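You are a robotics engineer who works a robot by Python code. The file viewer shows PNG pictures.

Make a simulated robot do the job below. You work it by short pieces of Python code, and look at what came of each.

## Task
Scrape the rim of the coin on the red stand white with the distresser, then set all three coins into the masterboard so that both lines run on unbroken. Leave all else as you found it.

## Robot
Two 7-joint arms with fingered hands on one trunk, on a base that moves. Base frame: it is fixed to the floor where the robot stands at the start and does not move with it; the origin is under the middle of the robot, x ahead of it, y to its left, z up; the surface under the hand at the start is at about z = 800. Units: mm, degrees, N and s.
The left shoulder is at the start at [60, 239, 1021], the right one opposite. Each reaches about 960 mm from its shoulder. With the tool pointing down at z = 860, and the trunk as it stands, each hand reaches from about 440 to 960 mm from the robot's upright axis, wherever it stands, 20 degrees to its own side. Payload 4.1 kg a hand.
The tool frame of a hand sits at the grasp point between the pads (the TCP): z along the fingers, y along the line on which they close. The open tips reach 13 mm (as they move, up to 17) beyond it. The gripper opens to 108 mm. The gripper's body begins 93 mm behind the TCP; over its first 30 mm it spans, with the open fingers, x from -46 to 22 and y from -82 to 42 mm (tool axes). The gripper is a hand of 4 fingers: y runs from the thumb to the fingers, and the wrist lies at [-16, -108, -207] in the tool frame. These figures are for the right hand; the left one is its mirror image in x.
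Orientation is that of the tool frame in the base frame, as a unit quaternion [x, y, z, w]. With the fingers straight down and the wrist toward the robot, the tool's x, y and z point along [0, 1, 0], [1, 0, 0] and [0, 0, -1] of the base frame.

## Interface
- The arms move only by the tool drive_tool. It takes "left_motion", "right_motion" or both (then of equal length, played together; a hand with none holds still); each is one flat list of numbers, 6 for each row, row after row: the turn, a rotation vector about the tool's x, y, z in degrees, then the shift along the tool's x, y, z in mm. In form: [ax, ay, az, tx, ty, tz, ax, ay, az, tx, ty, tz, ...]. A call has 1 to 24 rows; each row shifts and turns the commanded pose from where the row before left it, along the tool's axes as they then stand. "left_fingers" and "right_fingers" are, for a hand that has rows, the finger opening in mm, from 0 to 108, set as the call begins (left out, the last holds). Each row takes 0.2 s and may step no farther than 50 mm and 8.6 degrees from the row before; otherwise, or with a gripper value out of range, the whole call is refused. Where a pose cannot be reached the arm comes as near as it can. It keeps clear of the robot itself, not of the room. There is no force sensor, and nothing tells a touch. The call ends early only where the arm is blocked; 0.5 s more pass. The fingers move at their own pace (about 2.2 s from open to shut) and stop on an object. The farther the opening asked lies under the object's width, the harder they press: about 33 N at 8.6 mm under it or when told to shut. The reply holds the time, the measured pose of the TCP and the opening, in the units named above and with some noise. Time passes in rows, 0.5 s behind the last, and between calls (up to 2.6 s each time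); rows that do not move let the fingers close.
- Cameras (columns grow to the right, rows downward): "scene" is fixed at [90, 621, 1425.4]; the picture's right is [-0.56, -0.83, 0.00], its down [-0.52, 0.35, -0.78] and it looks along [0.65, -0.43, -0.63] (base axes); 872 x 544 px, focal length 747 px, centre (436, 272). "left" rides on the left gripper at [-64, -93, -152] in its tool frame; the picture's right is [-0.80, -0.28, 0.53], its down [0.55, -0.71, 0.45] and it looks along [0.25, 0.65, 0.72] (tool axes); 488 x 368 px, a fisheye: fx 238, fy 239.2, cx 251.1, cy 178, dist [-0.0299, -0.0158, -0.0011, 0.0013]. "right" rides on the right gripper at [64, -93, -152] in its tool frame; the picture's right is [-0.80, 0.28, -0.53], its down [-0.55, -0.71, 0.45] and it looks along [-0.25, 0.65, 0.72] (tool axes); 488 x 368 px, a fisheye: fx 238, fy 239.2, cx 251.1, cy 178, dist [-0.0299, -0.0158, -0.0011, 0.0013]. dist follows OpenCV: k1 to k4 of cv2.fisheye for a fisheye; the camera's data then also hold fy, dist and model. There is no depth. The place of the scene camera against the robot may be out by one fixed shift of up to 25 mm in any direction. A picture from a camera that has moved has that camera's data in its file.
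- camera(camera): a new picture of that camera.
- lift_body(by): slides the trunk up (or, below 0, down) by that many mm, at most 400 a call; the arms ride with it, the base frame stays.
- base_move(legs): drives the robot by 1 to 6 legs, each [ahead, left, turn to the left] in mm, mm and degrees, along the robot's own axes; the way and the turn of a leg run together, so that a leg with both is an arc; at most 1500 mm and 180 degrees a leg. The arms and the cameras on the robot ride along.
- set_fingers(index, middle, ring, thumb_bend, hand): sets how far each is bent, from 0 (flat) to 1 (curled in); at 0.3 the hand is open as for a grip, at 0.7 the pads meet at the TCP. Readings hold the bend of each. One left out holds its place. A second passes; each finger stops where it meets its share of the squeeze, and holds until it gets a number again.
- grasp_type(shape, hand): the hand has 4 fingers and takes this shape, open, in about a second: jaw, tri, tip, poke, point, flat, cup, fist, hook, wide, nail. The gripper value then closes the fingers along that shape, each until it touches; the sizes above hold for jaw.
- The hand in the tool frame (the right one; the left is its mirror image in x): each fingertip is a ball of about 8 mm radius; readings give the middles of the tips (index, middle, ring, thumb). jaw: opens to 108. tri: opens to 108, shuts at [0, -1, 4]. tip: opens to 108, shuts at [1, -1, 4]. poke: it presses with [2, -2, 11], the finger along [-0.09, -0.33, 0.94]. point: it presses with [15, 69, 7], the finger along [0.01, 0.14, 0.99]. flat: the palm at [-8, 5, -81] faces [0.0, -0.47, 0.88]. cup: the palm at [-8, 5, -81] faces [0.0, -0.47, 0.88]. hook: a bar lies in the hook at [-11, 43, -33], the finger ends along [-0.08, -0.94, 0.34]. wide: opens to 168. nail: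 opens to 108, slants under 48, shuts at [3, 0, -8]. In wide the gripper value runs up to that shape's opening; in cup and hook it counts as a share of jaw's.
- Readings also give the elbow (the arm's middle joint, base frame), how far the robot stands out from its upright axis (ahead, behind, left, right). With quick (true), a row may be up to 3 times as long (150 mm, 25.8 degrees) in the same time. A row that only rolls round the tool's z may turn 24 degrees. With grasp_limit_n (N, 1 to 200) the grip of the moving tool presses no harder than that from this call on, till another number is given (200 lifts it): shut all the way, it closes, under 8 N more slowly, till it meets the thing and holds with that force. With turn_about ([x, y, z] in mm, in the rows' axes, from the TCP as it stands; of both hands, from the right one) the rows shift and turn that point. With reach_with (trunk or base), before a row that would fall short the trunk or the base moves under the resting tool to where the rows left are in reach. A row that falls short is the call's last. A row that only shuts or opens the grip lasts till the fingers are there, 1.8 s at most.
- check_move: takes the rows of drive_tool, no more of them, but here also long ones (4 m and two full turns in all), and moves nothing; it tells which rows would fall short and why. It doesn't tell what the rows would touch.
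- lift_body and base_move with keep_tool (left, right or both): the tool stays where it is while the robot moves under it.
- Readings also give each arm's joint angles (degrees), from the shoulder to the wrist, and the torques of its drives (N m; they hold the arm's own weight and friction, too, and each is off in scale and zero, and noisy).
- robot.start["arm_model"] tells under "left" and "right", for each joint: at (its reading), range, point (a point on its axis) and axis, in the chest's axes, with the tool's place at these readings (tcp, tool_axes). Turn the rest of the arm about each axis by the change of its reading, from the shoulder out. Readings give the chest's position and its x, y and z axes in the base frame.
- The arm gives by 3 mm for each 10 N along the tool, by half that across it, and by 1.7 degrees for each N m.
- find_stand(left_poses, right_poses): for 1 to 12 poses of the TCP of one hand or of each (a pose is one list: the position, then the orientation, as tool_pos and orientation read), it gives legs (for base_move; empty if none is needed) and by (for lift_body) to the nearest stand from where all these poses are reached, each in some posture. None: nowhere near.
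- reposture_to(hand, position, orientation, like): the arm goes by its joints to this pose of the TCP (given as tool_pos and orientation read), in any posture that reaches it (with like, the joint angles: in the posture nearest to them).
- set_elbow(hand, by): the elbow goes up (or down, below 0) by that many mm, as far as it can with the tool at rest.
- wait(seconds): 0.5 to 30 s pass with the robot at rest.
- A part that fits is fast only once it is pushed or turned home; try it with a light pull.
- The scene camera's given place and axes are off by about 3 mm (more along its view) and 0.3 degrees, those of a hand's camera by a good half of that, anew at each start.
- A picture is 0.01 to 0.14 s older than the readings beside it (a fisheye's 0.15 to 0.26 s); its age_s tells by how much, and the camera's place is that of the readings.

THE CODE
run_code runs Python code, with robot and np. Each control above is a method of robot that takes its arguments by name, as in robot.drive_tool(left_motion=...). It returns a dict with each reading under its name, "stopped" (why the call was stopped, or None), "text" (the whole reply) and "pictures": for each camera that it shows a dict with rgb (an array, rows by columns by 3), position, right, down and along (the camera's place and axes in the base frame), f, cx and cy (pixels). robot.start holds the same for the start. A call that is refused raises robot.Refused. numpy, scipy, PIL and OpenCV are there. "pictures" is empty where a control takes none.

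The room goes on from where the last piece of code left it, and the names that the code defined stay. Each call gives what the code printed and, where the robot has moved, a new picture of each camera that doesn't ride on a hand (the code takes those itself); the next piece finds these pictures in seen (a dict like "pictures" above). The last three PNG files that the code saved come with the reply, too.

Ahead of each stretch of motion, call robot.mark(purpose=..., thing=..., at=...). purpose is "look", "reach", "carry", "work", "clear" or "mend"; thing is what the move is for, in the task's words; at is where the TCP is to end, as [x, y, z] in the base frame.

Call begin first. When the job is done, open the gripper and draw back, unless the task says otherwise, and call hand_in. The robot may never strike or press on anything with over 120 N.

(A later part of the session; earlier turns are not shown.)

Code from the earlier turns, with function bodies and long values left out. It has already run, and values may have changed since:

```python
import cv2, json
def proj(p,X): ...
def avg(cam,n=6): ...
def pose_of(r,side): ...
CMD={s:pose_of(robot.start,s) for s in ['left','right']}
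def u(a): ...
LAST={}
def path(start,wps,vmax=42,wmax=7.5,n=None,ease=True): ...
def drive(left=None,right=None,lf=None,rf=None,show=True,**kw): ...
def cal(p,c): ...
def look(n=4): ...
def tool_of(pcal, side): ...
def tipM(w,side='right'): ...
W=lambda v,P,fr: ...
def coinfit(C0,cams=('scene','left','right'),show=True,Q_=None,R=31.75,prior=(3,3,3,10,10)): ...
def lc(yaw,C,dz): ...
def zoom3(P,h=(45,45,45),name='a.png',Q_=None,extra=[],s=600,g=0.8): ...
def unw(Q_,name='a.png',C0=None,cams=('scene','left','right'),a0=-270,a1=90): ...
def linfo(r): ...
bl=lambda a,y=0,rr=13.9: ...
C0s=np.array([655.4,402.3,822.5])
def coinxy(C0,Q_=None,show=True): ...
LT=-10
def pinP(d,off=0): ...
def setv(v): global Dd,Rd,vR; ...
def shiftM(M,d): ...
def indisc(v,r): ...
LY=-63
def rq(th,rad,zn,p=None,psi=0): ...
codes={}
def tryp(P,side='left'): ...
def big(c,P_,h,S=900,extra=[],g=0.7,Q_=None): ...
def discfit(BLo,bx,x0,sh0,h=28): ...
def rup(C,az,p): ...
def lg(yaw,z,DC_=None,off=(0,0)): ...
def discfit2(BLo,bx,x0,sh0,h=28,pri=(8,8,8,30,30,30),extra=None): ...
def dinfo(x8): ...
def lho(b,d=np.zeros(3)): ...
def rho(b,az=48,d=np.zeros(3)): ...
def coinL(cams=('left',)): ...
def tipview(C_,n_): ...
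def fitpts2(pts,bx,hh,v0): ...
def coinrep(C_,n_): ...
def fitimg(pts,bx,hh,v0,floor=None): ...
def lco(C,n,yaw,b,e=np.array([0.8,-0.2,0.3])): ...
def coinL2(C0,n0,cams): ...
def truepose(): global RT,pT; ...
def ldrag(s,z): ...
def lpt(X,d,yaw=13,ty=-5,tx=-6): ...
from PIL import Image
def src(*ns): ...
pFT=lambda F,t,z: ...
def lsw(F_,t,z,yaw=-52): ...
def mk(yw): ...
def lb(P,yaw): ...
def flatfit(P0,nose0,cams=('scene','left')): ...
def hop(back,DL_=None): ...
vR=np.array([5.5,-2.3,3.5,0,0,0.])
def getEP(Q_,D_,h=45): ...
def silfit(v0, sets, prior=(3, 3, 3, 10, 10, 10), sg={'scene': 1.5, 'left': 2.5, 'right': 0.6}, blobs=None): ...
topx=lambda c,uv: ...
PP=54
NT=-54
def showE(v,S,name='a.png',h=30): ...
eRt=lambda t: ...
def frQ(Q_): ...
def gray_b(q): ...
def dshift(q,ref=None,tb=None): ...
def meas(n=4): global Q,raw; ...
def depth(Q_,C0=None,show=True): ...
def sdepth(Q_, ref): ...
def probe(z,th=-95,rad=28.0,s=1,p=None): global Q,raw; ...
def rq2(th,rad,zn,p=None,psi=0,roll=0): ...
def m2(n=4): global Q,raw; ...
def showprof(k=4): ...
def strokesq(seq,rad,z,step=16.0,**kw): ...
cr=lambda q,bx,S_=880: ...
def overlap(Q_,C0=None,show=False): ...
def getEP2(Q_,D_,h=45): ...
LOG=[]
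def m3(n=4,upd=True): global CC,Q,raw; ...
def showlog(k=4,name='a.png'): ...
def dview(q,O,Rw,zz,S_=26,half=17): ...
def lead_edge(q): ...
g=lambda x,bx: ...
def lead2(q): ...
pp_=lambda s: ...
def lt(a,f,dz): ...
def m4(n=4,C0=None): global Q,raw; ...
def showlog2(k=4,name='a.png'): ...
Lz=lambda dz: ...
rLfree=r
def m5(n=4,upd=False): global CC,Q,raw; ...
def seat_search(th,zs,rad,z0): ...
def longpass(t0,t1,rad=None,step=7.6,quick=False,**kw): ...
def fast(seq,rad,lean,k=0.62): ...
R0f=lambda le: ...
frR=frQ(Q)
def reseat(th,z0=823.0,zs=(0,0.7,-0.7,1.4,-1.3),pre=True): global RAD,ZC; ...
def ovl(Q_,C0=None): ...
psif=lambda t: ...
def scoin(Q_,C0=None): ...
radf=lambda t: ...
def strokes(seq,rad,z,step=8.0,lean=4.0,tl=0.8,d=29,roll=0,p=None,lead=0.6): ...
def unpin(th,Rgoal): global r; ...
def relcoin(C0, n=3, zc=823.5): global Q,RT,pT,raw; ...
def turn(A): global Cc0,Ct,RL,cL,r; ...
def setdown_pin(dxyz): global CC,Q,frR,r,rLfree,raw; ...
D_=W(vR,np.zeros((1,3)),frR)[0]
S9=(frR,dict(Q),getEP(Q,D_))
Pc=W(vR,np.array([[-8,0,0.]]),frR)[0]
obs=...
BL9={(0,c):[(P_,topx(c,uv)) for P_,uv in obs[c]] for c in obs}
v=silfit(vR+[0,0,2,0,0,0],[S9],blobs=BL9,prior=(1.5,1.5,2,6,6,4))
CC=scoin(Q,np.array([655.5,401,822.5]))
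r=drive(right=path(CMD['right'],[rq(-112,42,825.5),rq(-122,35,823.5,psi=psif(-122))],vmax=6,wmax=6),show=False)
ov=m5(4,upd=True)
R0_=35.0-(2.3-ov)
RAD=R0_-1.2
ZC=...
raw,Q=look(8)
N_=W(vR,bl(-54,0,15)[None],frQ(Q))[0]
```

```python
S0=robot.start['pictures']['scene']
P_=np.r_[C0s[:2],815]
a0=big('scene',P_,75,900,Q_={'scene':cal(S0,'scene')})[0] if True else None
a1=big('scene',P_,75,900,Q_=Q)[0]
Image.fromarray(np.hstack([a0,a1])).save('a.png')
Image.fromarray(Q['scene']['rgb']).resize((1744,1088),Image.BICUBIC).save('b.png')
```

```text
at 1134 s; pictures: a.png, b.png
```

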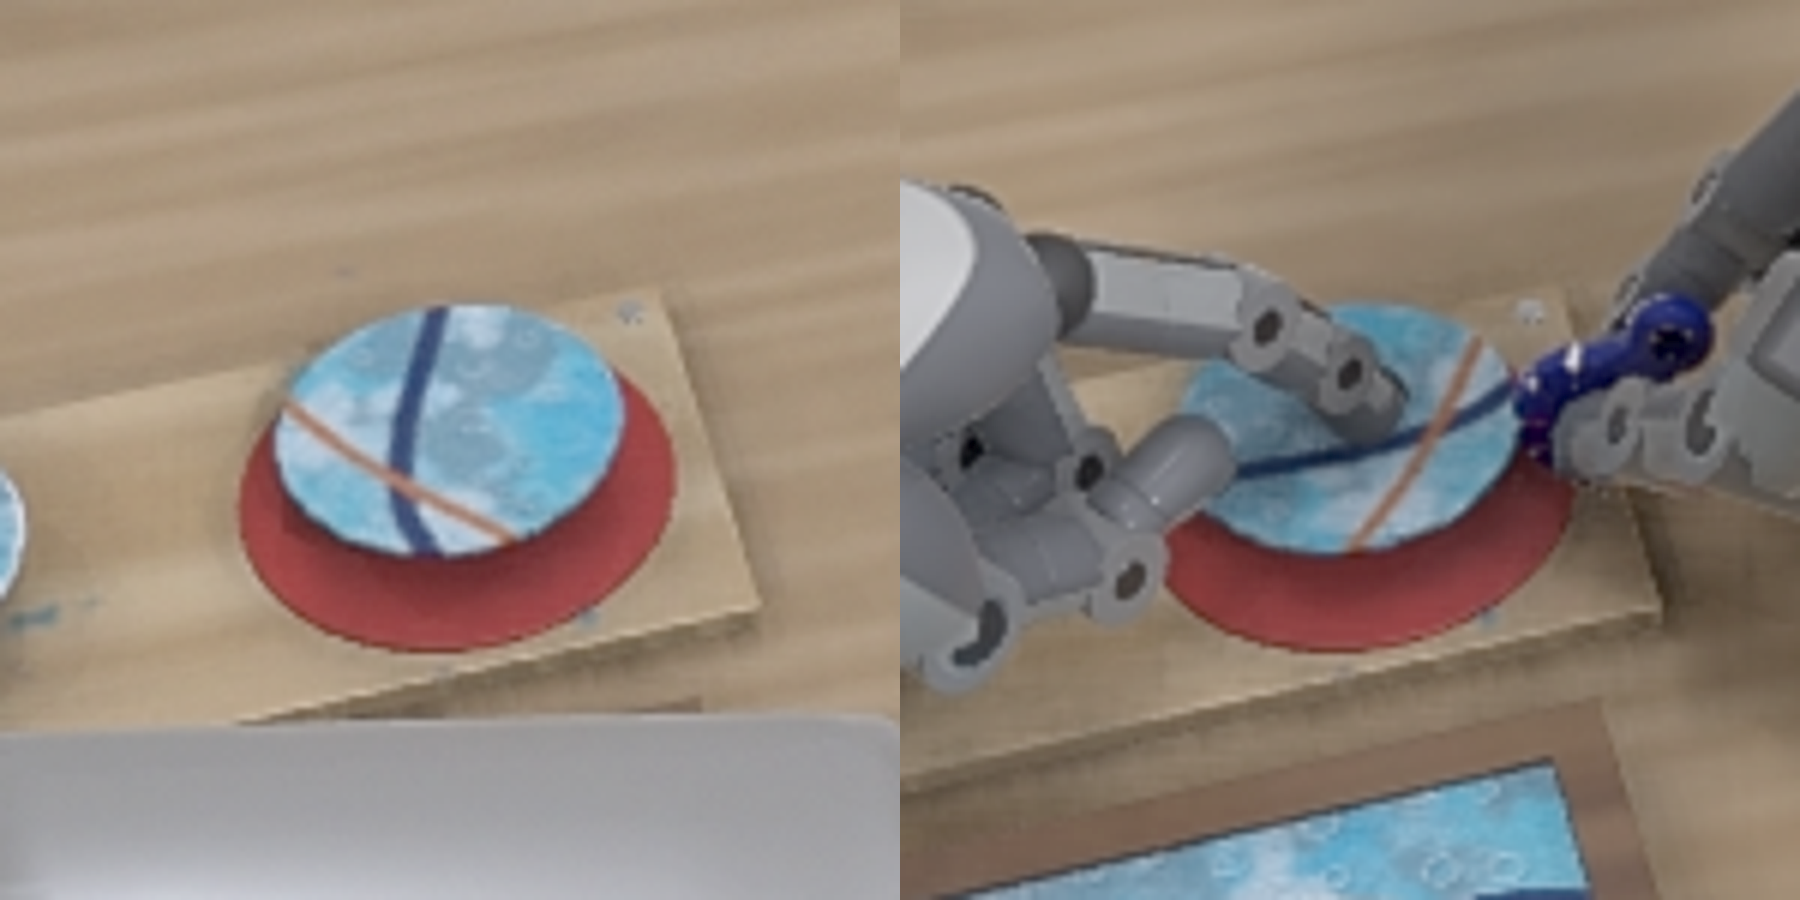

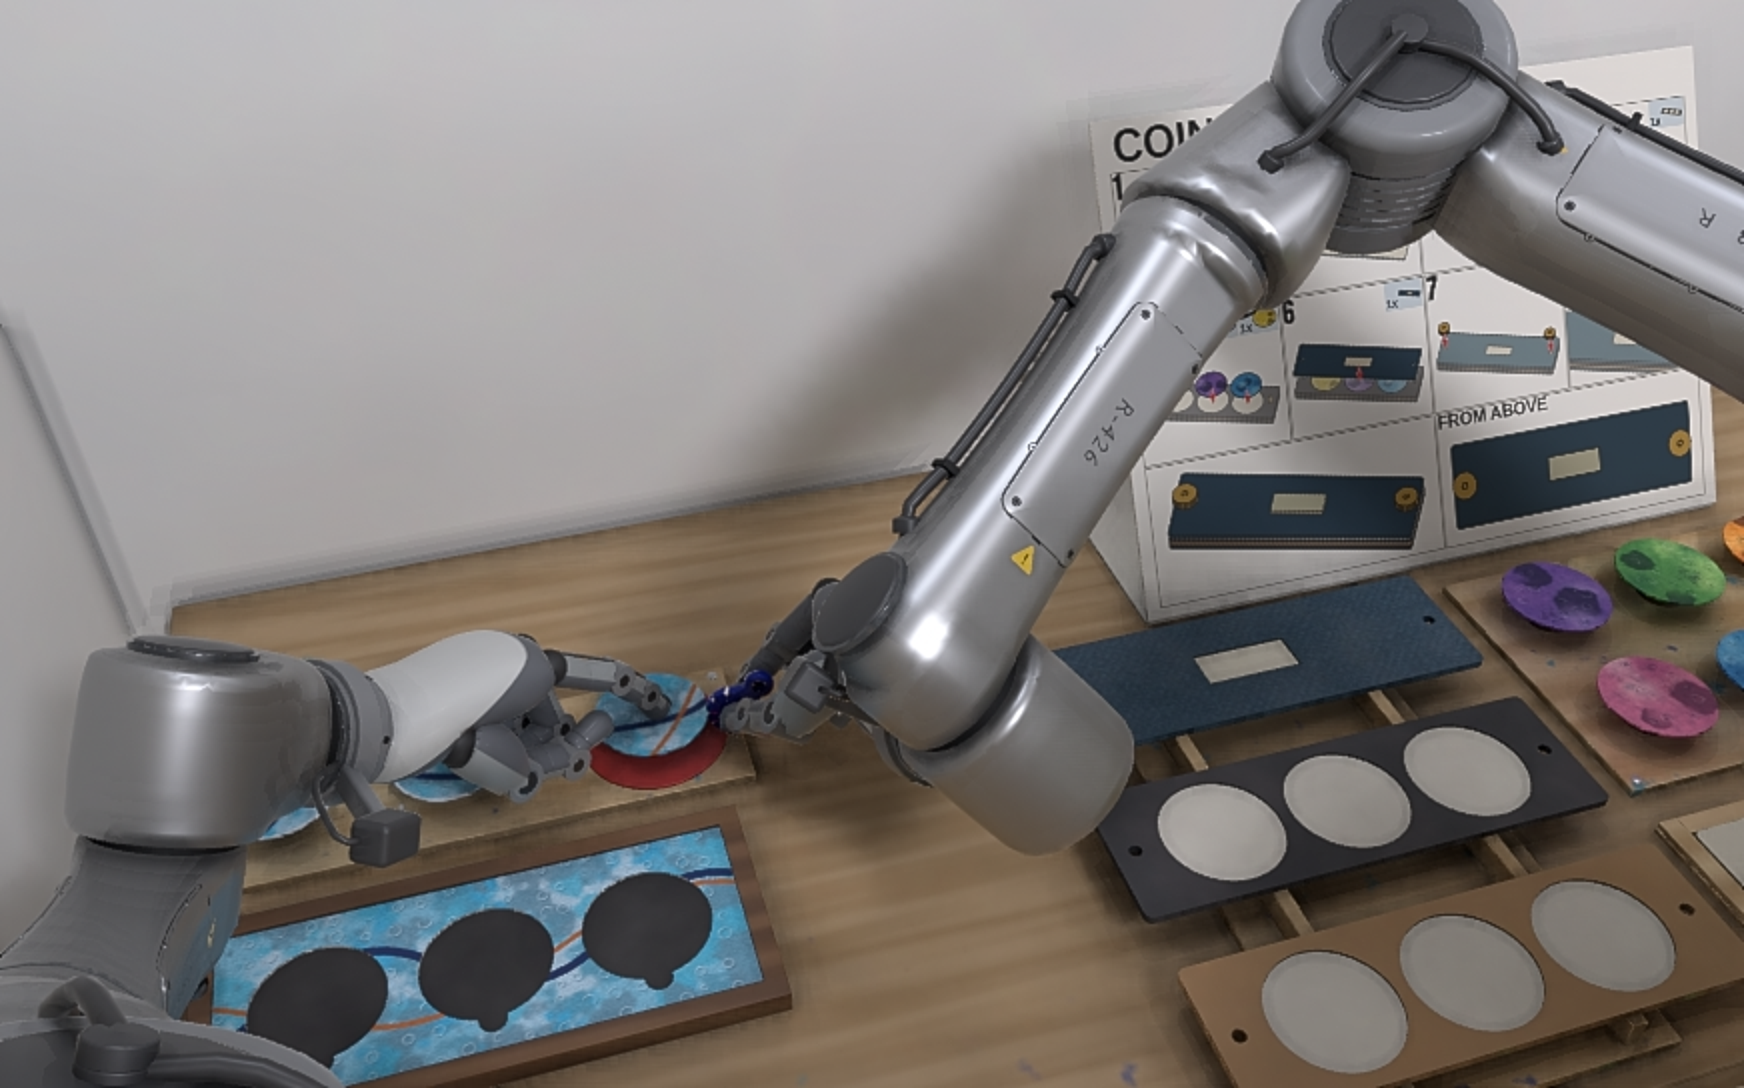

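```python
import linecache,re
allc=dict(codes)
for k in list(linecache.cache.keys()):
    m=re.search(r'code(\d+)',k)
    if m:
        try: allc[int(m.group(1))]=''.join(linecache.cache[k][2])
        except Exception: pass
print(type(list(codes.keys())[0]),len(allc))
for k in sorted(allc,key=lambda x:int(re.sub(r'\D','',str(x)))):
    s=allc[k]
    for m in re.finditer(r"mark\(purpose='(work)',thing='([^']*)'",s):
        print(k,m.group(2)[:110])
```

```text
<class 'int'> 654
65 coin on the red stand
67 rim of the coin on the red stand
74 rim of the coin on the red stand, scraped with the distresser
79 rim of the coin on the red stand, scraped with the distresser
93 rim of the coin on the red stand, scraped with the distresser
111 rim of the coin on the red stand, scraped with the distresser
193 coin on the red stand
195 rim of the coin on the red stand
211 rim of the coin on the red stand
217 rim of the coin on the red stand
239 coin on the red stand
240 rim of the coin on the red stand
275 rim of the coin on the red stand
286 rim of the coin on the red stand
298 rim of the coin on the red stand
301 rim of the coin on the red stand
306 rim of the coin on the red stand
316 rim of the coin on the red stand
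319 rim of the coin on the red stand
329 rim of the coin on the red stand
332 rim of the coin on the red stand
343 coin on the red stand, turned to bring fresh rim to the distresser
362 rim of the coin on the red stand
377 coin on the red stand, turned to bring fresh rim to the distresser
381 rim of the coin on the red stand
392 rim of the coin on the red stand, with the distresser laid flatter
460 rim of the coin from the red stand, scraped with the distresser
464 rim of the coin from the red stand, drawn along the distresser
488 rim of the coin from the red stand, in a notch of the distresser
494 distresser, to the edge of the red post for the rim of the coin
496 rim of the coin from the red stand, in a notch of the distresser
503 distresser, held free for the rim of the coin
505 rim of the coin from the red stand, in a notch of the distresser
588 rim of the coin on the red stand
619 coin on the red stand, turned to bring fresh rim to the distresser
622 rim of the coin on the red stand
630 rim of the coin on the red stand
647 coin on the red stand, turned to bring fresh rim to the distresser
649 rim of the coin on the red stand
at 1134 s; pictures: none, as the robot has not moved
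```

```python
print(coinxy(CC)); 
CC=np.array([657.3,402.6,822.5]); ZC=823.5; RAD=29.6
print(CMD['right'][0], rq2(-122,RAD+radf(-122),ZC,psi=psif(-122))[0])
robot.mark(purpose='work',thing='rim of the coin on the red stand',at=rq(-148,RAD,ZC)[0].round().tolist())
longpass(-122,-148)
showlog(1)
```

```text
scene [656.3 402.8] {'navy': [-109.1, 4.5], 'orange': [-83.3, 159.5]}
left [656.6 405. ] {'navy': [-109.5, -47.8, 69.8], 'orange': [-83.8, 159.9]}
right [657.2 403.1] {'navy': [-109.1, 37.2, 85.8], 'orange': [-82.9, 158.9]}
[656.6 403.1 822.5]
[631.3 361.  822.4] [631.5 362.5 823.7]
-148 ovl (np.float64(1.32), -145, array([654.8, 403. , 825.4])) scene coin [657.8 402.2] {'navy': [-110.9, 7.8, 78.4], 'orange': [-84.9, 159.2]} lead 225.62 wrist [-2.01, -1.33, 0.07] card 250
at 1136 s; pictures: scene, a.png
```

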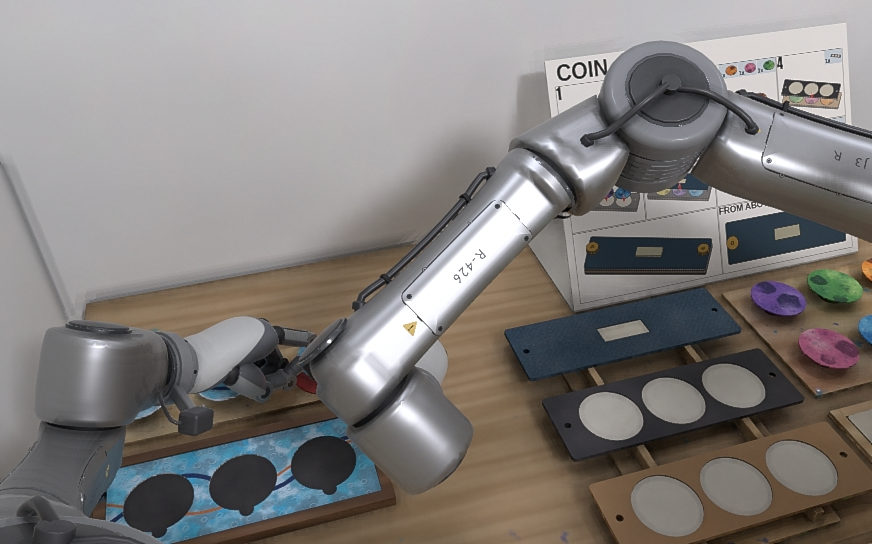

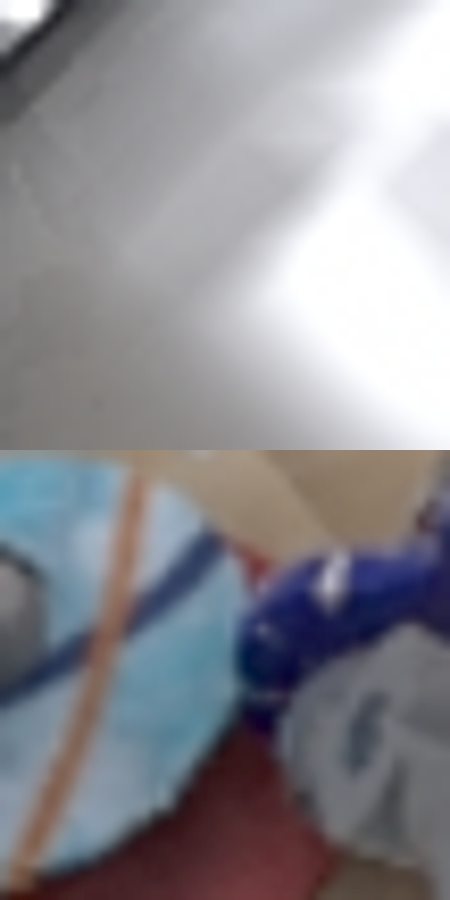

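```python
for i,(ov,q_) in enumerate(LOG): 
    fr=frQ(q_); N_=W(vR,bl(-54,0,15)[None],fr)[0]; print(i,ov,'notch',N_.round(1),'rel',np.linalg.norm((N_-ov[2])[:2]).round(1),(N_[2]-ov[2][2]).round(1))
idx=[i for i,(ov,_) in enumerate(LOG) if -165<ov[1]<-135][-8:]
ims=[]
for i in idx:
    q_=LOG[i][1]; N_=W(vR,bl(-54,0,15)[None],frQ(q_))[0]; a=big('right',N_,18,450,Q_=q_)[0]; cv2.putText(a,f'{i} {LOG[i][0][0]} {LOG[i][0][1]}',(5,25),0,0.8,(255,255,0),2); ims.append(a)
while len(ims)<8: ims.append(ims[-1]*0)
Image.fromarray(np.vstack([np.hstack(ims[:4]),np.hstack(ims[4:8])])).save('a.png')
```

```text
0 (np.float64(1.95), -122, array([654.5, 407.8, 823.9])) notch [644.4 383.8 822.3] rel 26.0 -1.6
1 (np.float64(1.98), -153, array([654.9, 406.9, 824.2])) notch [633.7 393.  822.7] rel 25.3 -1.5
2 (np.float64(1.77), -176, array([655.6, 406.9, 824.7])) notch [630.4 403.2 823. ] rel 25.5 -1.7
3 (np.float64(2.23), -52, array([654.2, 407.1, 823.8])) notch [673.3 389.9 823.1] rel 25.7 -0.7
4 (np.float64(-4.23), -69, array([654.3, 401.8, 825.2])) notch [672.  364.2 824.8] rel 41.5 -0.4
5 (np.float64(1.33), -70, array([655.5, 405.5, 822.3])) notch [670.4 372.3 823.9] rel 36.4 1.6
6 (np.float64(0.8), -75, array([656. , 410.2, 814.3])) notch [668.6 371.9 824.5] rel 40.3 10.2
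7 (np.float64(2.15), -94, array([653.7, 401.5, 824. ])) notch [654.9 366.6 824.6] rel 34.9 0.6
8 (np.float64(5.75), -172, array([654. , 402.3, 824. ])) notch [620.7 395.1 823.1] rel 34.1 -0.9
9 (np.float64(2.33), -52, array([652.1, 401.1, 824.5])) notch [677.2 376.1 824.3] rel 35.5 -0.2
10 (np.float64(2.33), -75, array([652.8, 403. , 825.4])) notch [665.5 370.6 824.9] rel 34.8 -0.5
11 (np.float64(2.12), -74, array([653.6, 403.7, 824.5])) notch [666.4 371.6 824.4] rel 34.6 -0.1
12 (np.float64(1.73), -72, array([652.9, 403.8, 826. ])) notch [667.7 372.8 826. ] rel 34.4 0.0
13 (np.float64(2.58), -84, array([654.2, 406.9, 824.9])) notch [660.6 374.4 825.7] rel 33.1 0.8
14 (np.float64(2.45), -81, array([653.6, 406.4, 824.5])) notch [661.5 375.1 825.5] rel 32.2 1.0
15 (np.float64(0.48), -88, array([651.9, 403.9, 824. ])) notch [657.  373.6 823.9] rel 30.7 -0.1
16 (np.float64(0.18), -99, array([651.2, 404.6, 826. ])) notch [643.7 372.5 824.5] rel 32.9 -1.5
17 (np.float64(0.55), -97, array([650.4, 405.1, 824.7])) notch [644.5 373.8 823.4] rel 31.9 -1.3
18 (np.float64(2.92), -98, array([650.1, 405.9, 823.7])) notch [643.7 376.  823.6] rel 30.6 -0.1
19 (np.float64(5.75), -148, array([651. , 407. , 826.1])) notch [623.7 392.9 825. ] rel 30.7 -1.1
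20 (np.float64(1.9), -166, array([652. , 407.3, 825.7])) notch [621.6 403.9 823.7] rel 30.6 -2.0
21 (np.float64(2.48), -137, array([652.2, 407.4, 826. ])) notch [628.4 388.8 824.2] rel 30.3 -1.8
22 (np.float64(1.72), -167, array([652.4, 407.5, 824.9])) notch [621.8 404.4 823.4] rel 30.7 -1.5
23 (np.float64(2.78), -108, array([651.5, 408.1, 824.6])) notch [640.1 380.4 824.3] rel 30.0 -0.3
24 (np.float64(2.63), -71, array([652.4, 407.3, 825.1])) notch [660.4 378.2 825.1] rel 30.1 0.0
25 (np.float64(-3.4), -120, array([656.3, 401. , 824. ])) notch [639.2 371.7 822.8] rel 33.9 -1.2
26 (np.float64(-0.28), -119, array([656. , 399.8, 824.4])) notch [642.  373.3 823.8] rel 30.0 -0.6
27 (np.float64(-0.8), -119, array([655.6, 400.8, 825.5])) notch [641.7 374.1 824.2] rel 30.1 -1.3
28 (np.float64(-0.28), -118, array([655.6, 401.1, 825.2])) notch [642.4 374.4 824.9] rel 29.7 -0.3
29 (np.float64(-0.65), -118, array([655.7, 403. , 825.1])) notch [641.9 376.3 823.5] rel 30.0 -1.6
30 (np.float64(1.32), -145, array([654.8, 403. , 825.4])) notch [630.5 385.7 823.6] rel 29.8 -1.8
at 1136 s; pictures: a.png
```

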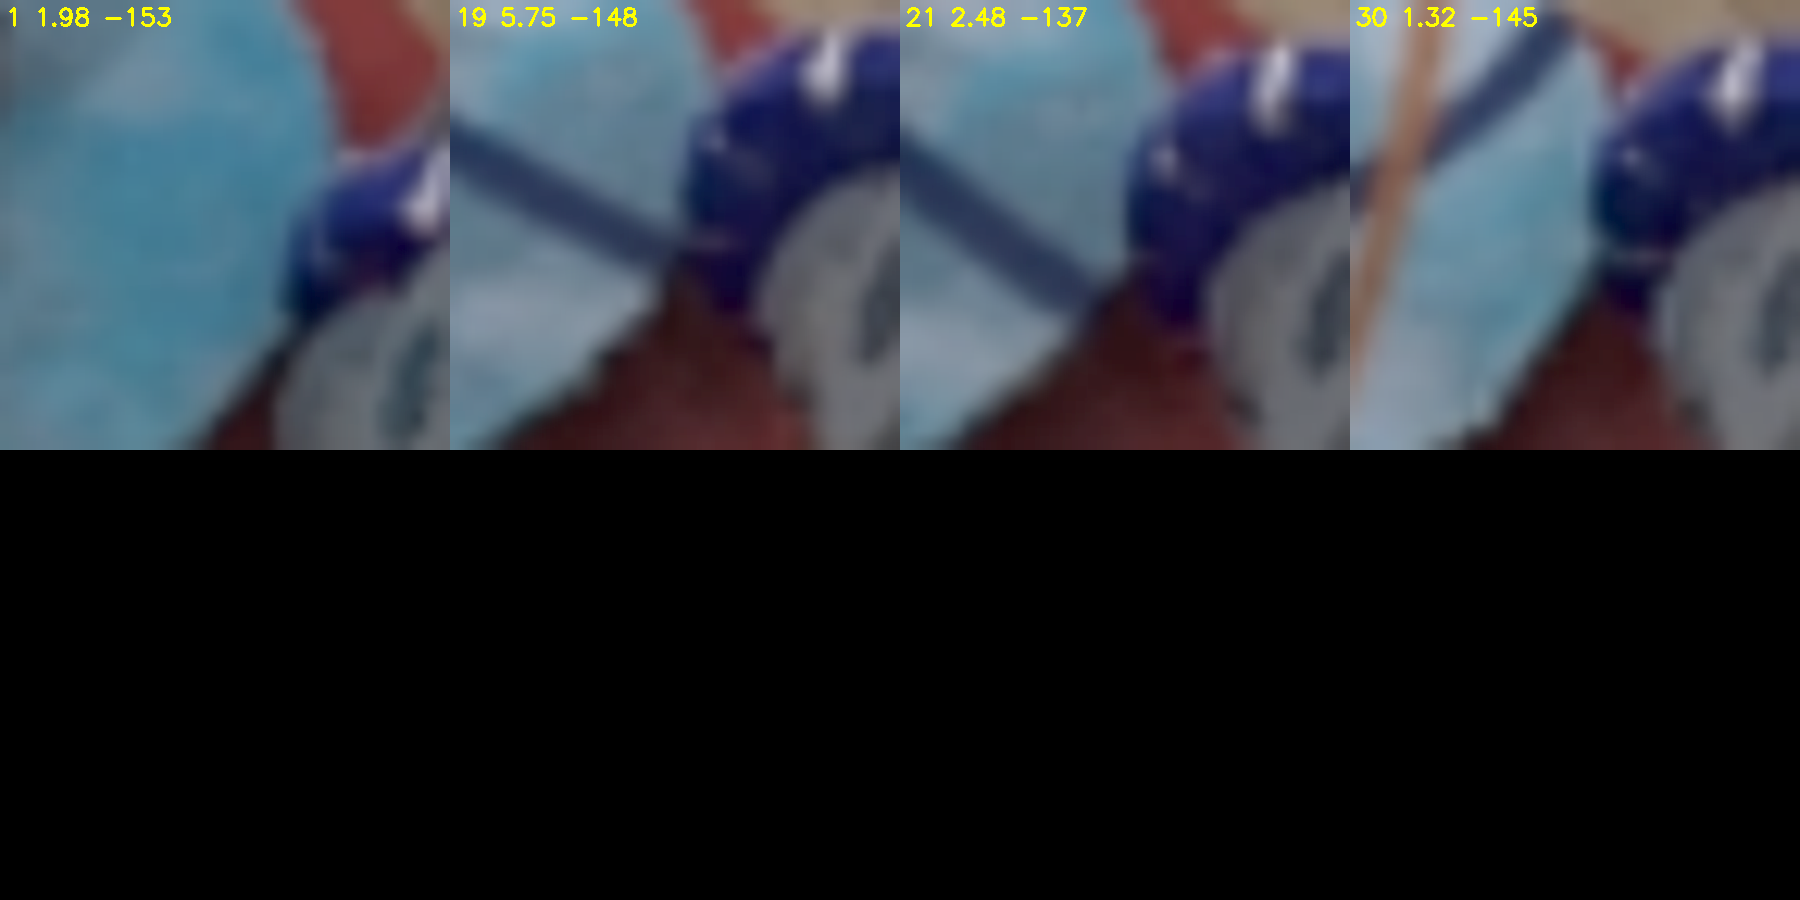

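```python
CC=np.array([657.6,402.6,822.5]); RAD=29.1; ZC=823.4
longpass(-148,-170)
q_=LOG[-1][1]; N_=W(vR,bl(-54,0,15)[None],frQ(q_))[0]; print(N_, pose_of(LAST['r'],'right')[0]-CMD['right'][0])
lq=cal(avg('left',4),'left')
Image.fromarray(np.hstack([big('right',N_,18,600,Q_=q_)[0],big('left',N_,30,600,Q_={'left':lq})[0],big('scene',N_,25,600,Q_=q_)[0]])).save('a.png')
```

```text
-170 ovl (np.float64(1.28), -164, array([657.1, 406.1, 826. ])) scene coin [0. 0.] {'navy': [-112.9, -3.1, 60.3], 'orange': [-86.8, 157.9]} lead 226.6 wrist [-2.0, -1.7, 0.07] card 277
[628.4 398.6 824.2] [-7.7  0.8  1.5]
at 1137 s; pictures: scene, a.png
```

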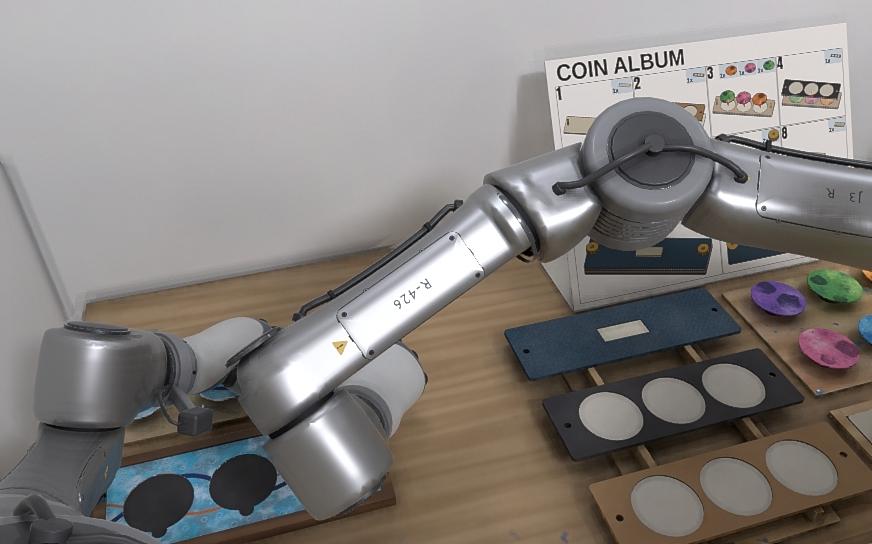

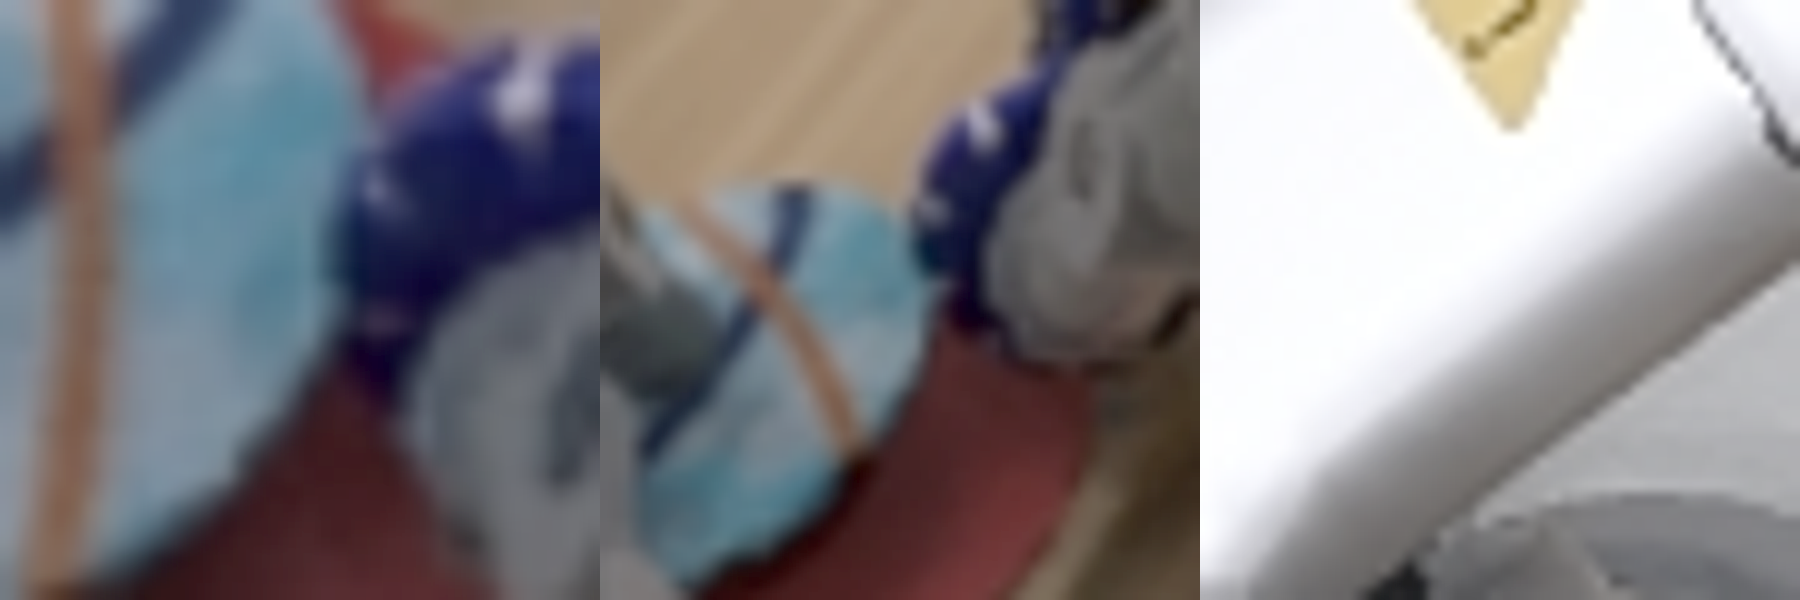

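```python
raw,Q=look(12); frR=frQ(Q); D_=W(vR,np.zeros((1,3)),frR)[0]
Q2={c:Q[c] for c in ('left','right')}
S10=(frR,Q2,getEP(Q2,D_)); v=silfit(vR,[S10],prior=(2,2,1.5,6,6,8)); print(indisc(v,LAST['r']),indisc(vR,LAST['r']),LAST['r']['right_fingertips']); showE(v,S10,'a.png')
N_=W(vR,bl(-54,0,15)[None],frR)[0]
Image.fromarray(np.hstack([big('left',N_,18,900,Q_=Q,g=0.55)[0],big('right',N_,18,900,Q_=Q,g=0.55)[0]])).save('b.png')
print(coinfit(CC+[0,0,1],('left',),prior=(5,5,0.01,0.01,0.01)),coinfit(CC+[0,0,1],('right',),prior=(5,5,0.01,0.01,0.01)),coinfit(CC+[0,0,1],('left','right'),prior=(5,5,3,3,3)))
```

```text
[  4.1  -2.6  -4.5  -2.2 -12.4   5.4   0.6  -0.4  -0.1  -0.1] sd [1.3 0.9 1.2 2.8 5.5 5.5] rms 0.51 [((0, 'left'), 10), ((0, 'right'), 9)]
[[-0.4  2.  -8.4]
 [-1.6  0.4  7.1]] [[-0.9  2.3 -8.7]
 [-2.2  0.7  6.7]] [[0.8, 12.9, 5.4], [-8.8, -1.8, -63.0], [-26.7, -5.4, -71.6], [2.1, -2.0, 1.0]]
coin top centre [658.3 402.8 823.5] tilt [-0. -0.] n [61] med 0.47
coin top centre [658.8 404.7 823.5] tilt [-0. -0.] n [74] med 0.38
coin top centre [657.9 405.1 824.5] tilt [-0.7  0. ] n [59, 77] med 0.4
[658.3 402.8 823.5  -0.   -0. ] [658.8 404.7 823.5  -0.   -0. ] [657.9 405.1 824.5  -0.7   0. ]
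at 1137 s; pictures: a.png, b.png
```

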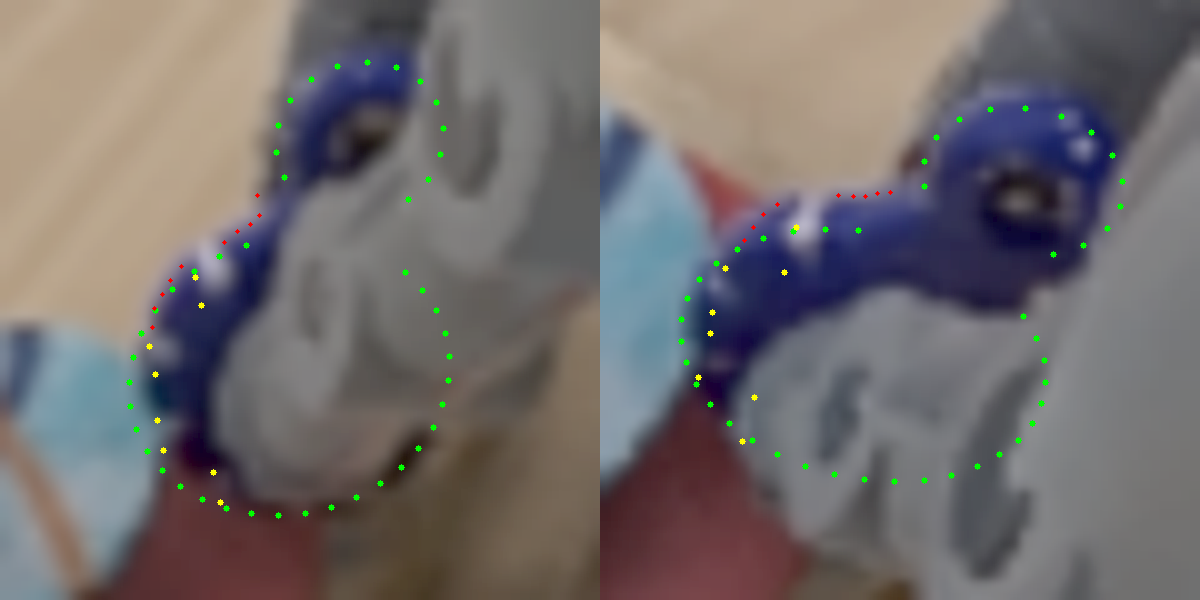

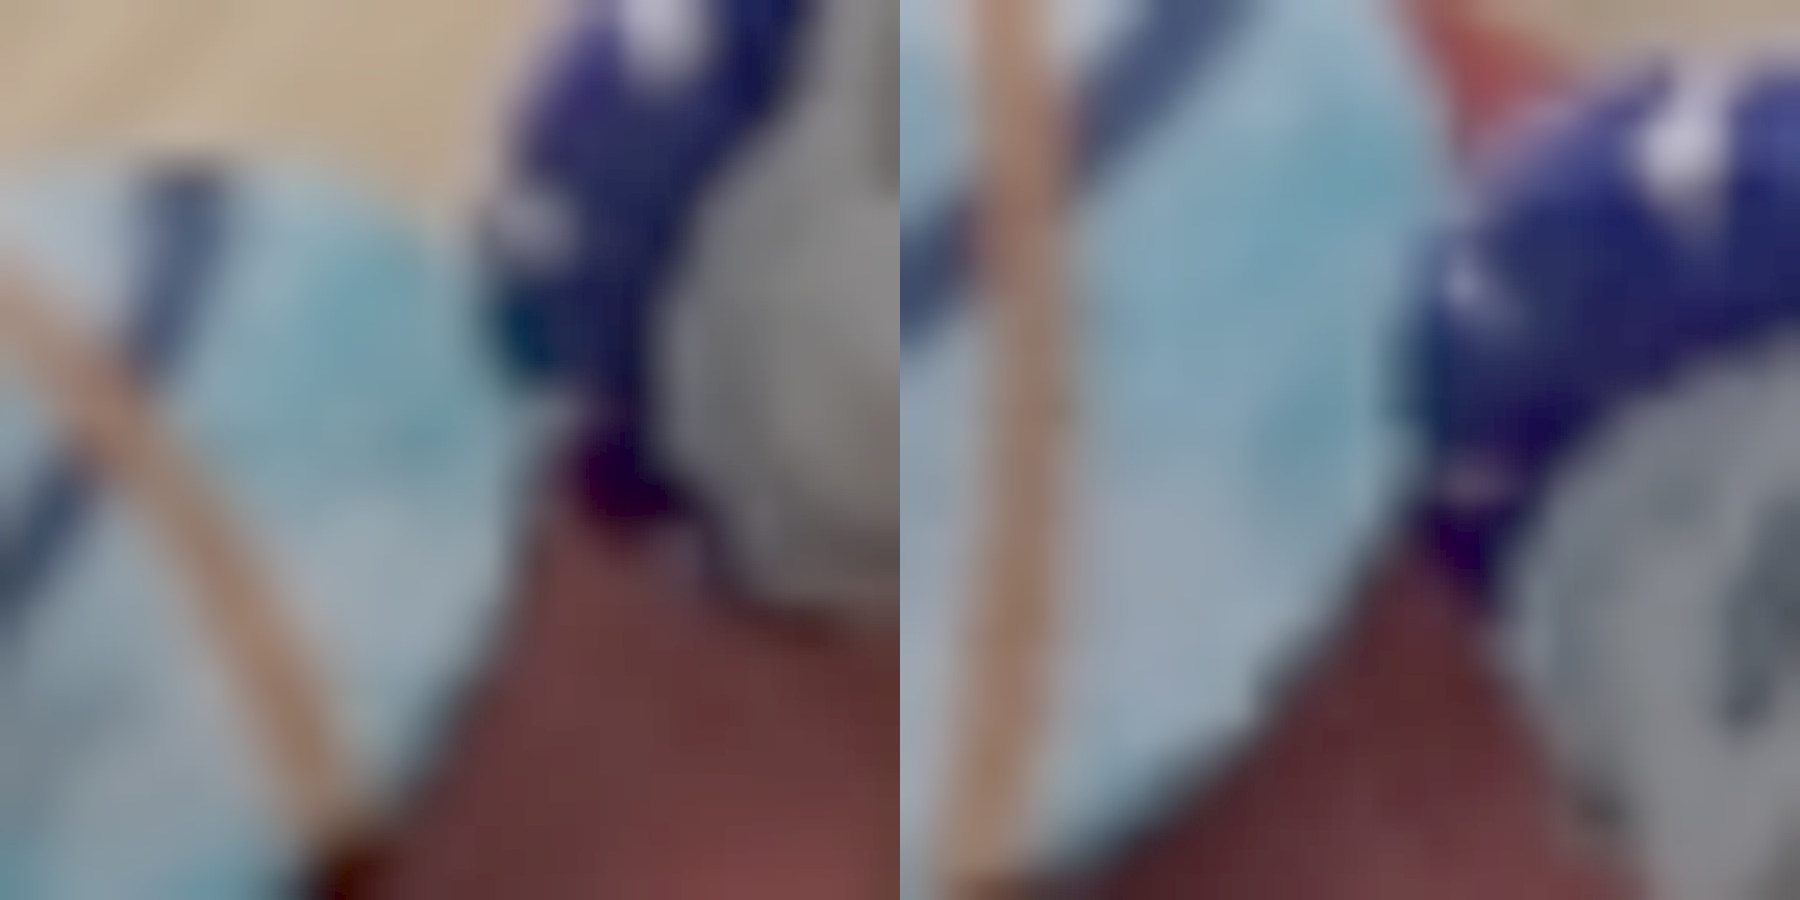

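```python
CC=np.array([658.0,403.0,822.5]); RAD=29.6; ZC=823.4
robot.mark(purpose='work',thing='rim of the coin on the red stand',at=rq(-62,RAD,ZC)[0].round().tolist())
longpass(-170,-62)
def see3(h=(22,20,18),n=6):
    global raw,Q
    raw,Q=look(n); N_=W(vR,bl(-54,0,15)[None],frQ(Q))[0]
    Image.fromarray(np.hstack([big(c,N_,hh,600,Q_=Q,g=0.6)[0] for c,hh in zip(('scene','left','right'),h)])).save('a.png')
see3()
```

```text
-62 ovl (np.float64(1.5), -58, array([656.5, 403.9, 825.6])) scene coin [657.3 403.7] {'navy': [-109.5, 51.0, 87.1], 'orange': [-83.0, 157.9]} lead 224.3 wrist [-0.55, 0.22, 0.04] card 95
at 1140 s; pictures: scene, a.png
```

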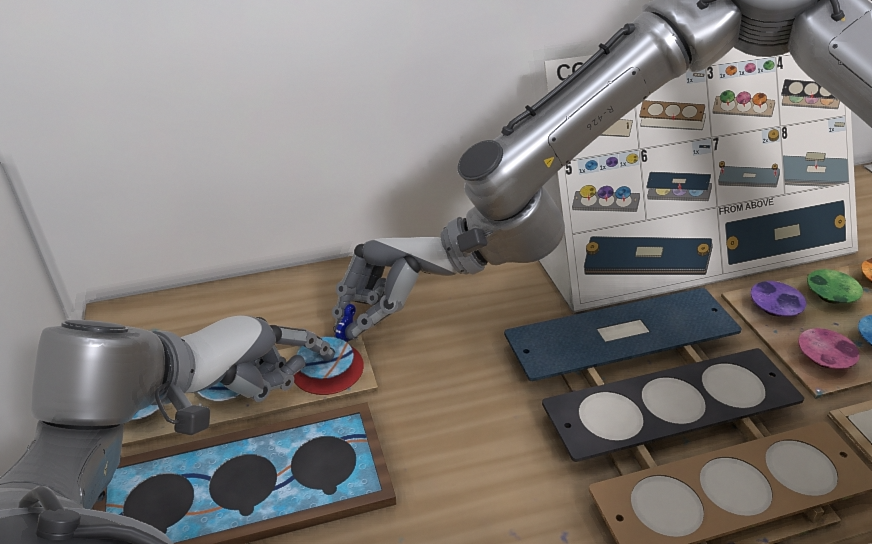

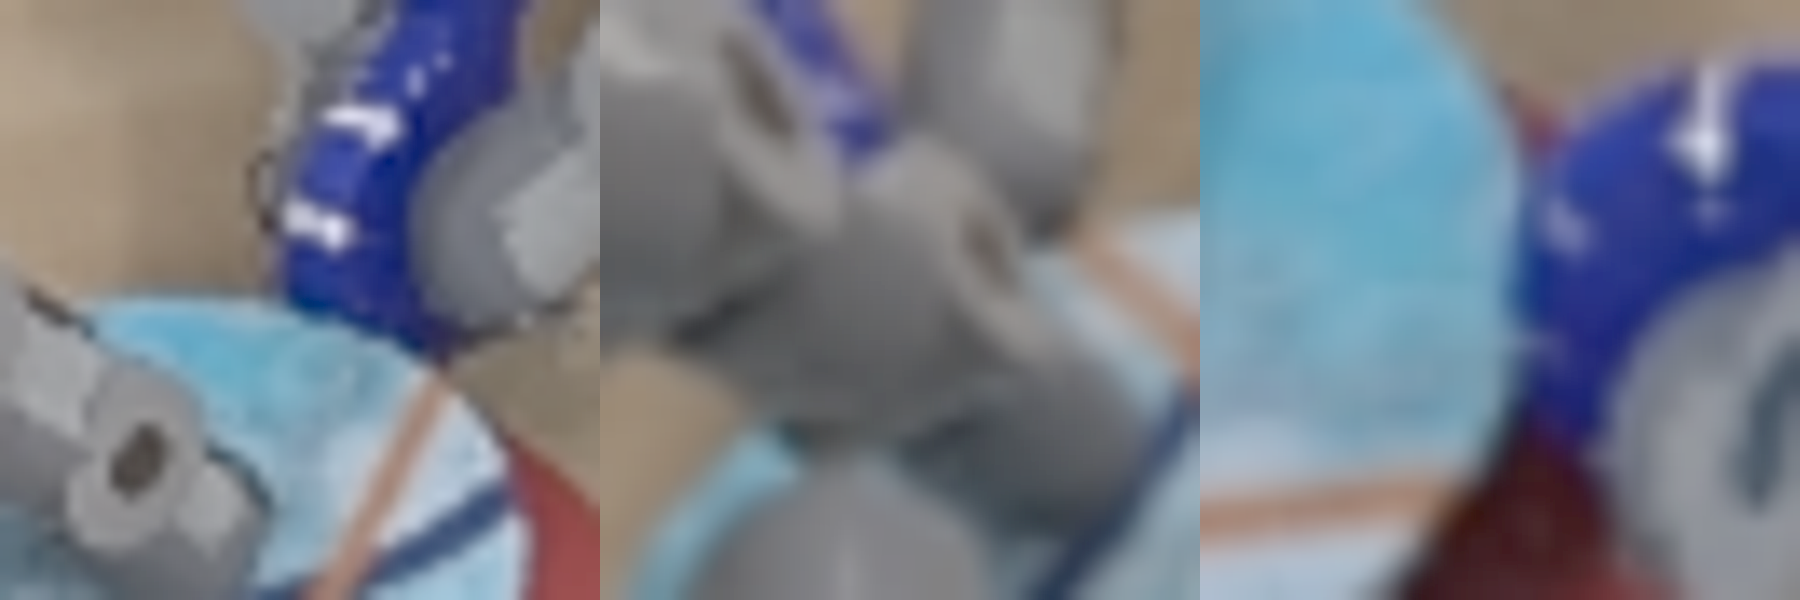

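```python
print(tool_of(Q['right'],'right')[0]-CMD['right'][0], eRt(-62))
CC=np.array([657.5,403.7,822.5]); RAD=29.3
longpass(-62,-170); print(pose_of(LAST['r'],'right')[0]-CMD['right'][0])
see3(); 
a=np.array(Image.open('a.png'))
longpass(-170,-60); print(pose_of(LAST['r'],'right')[0]-CMD['right'][0])
see3()
Image.fromarray(np.vstack([a,np.array(Image.open('a.png'))])).save('a.png'); unw(Q,'b.png')
```

```text
[-2.3  3.1  2.4] [-3.4  1.8  0.8]
-170 ovl (np.float64(2.03), -167, array([656.8, 404.4, 827. ])) scene coin [0. 0.] {'navy': [-112.2, -22.2, -2.8, 64.2], 'orange': [-86.0, 158.0]} lead 226.65 wrist [-1.78, -0.6, 0.11] card 274
[-7.7  1.1  0.6]
-60 ovl (np.float64(1.7), -56, array([655.3, 404. , 824.5])) scene coin [657.4 404. ] {'navy': [-109.8, 53.5, 89.5], 'orange': [-83.2, 158.2]} lead 225.07 wrist [-0.46, -0.24, 0.23] card 87
[-2.6  3.4  0.8]
at 1147 s; pictures: scene, a.png, b.png
```

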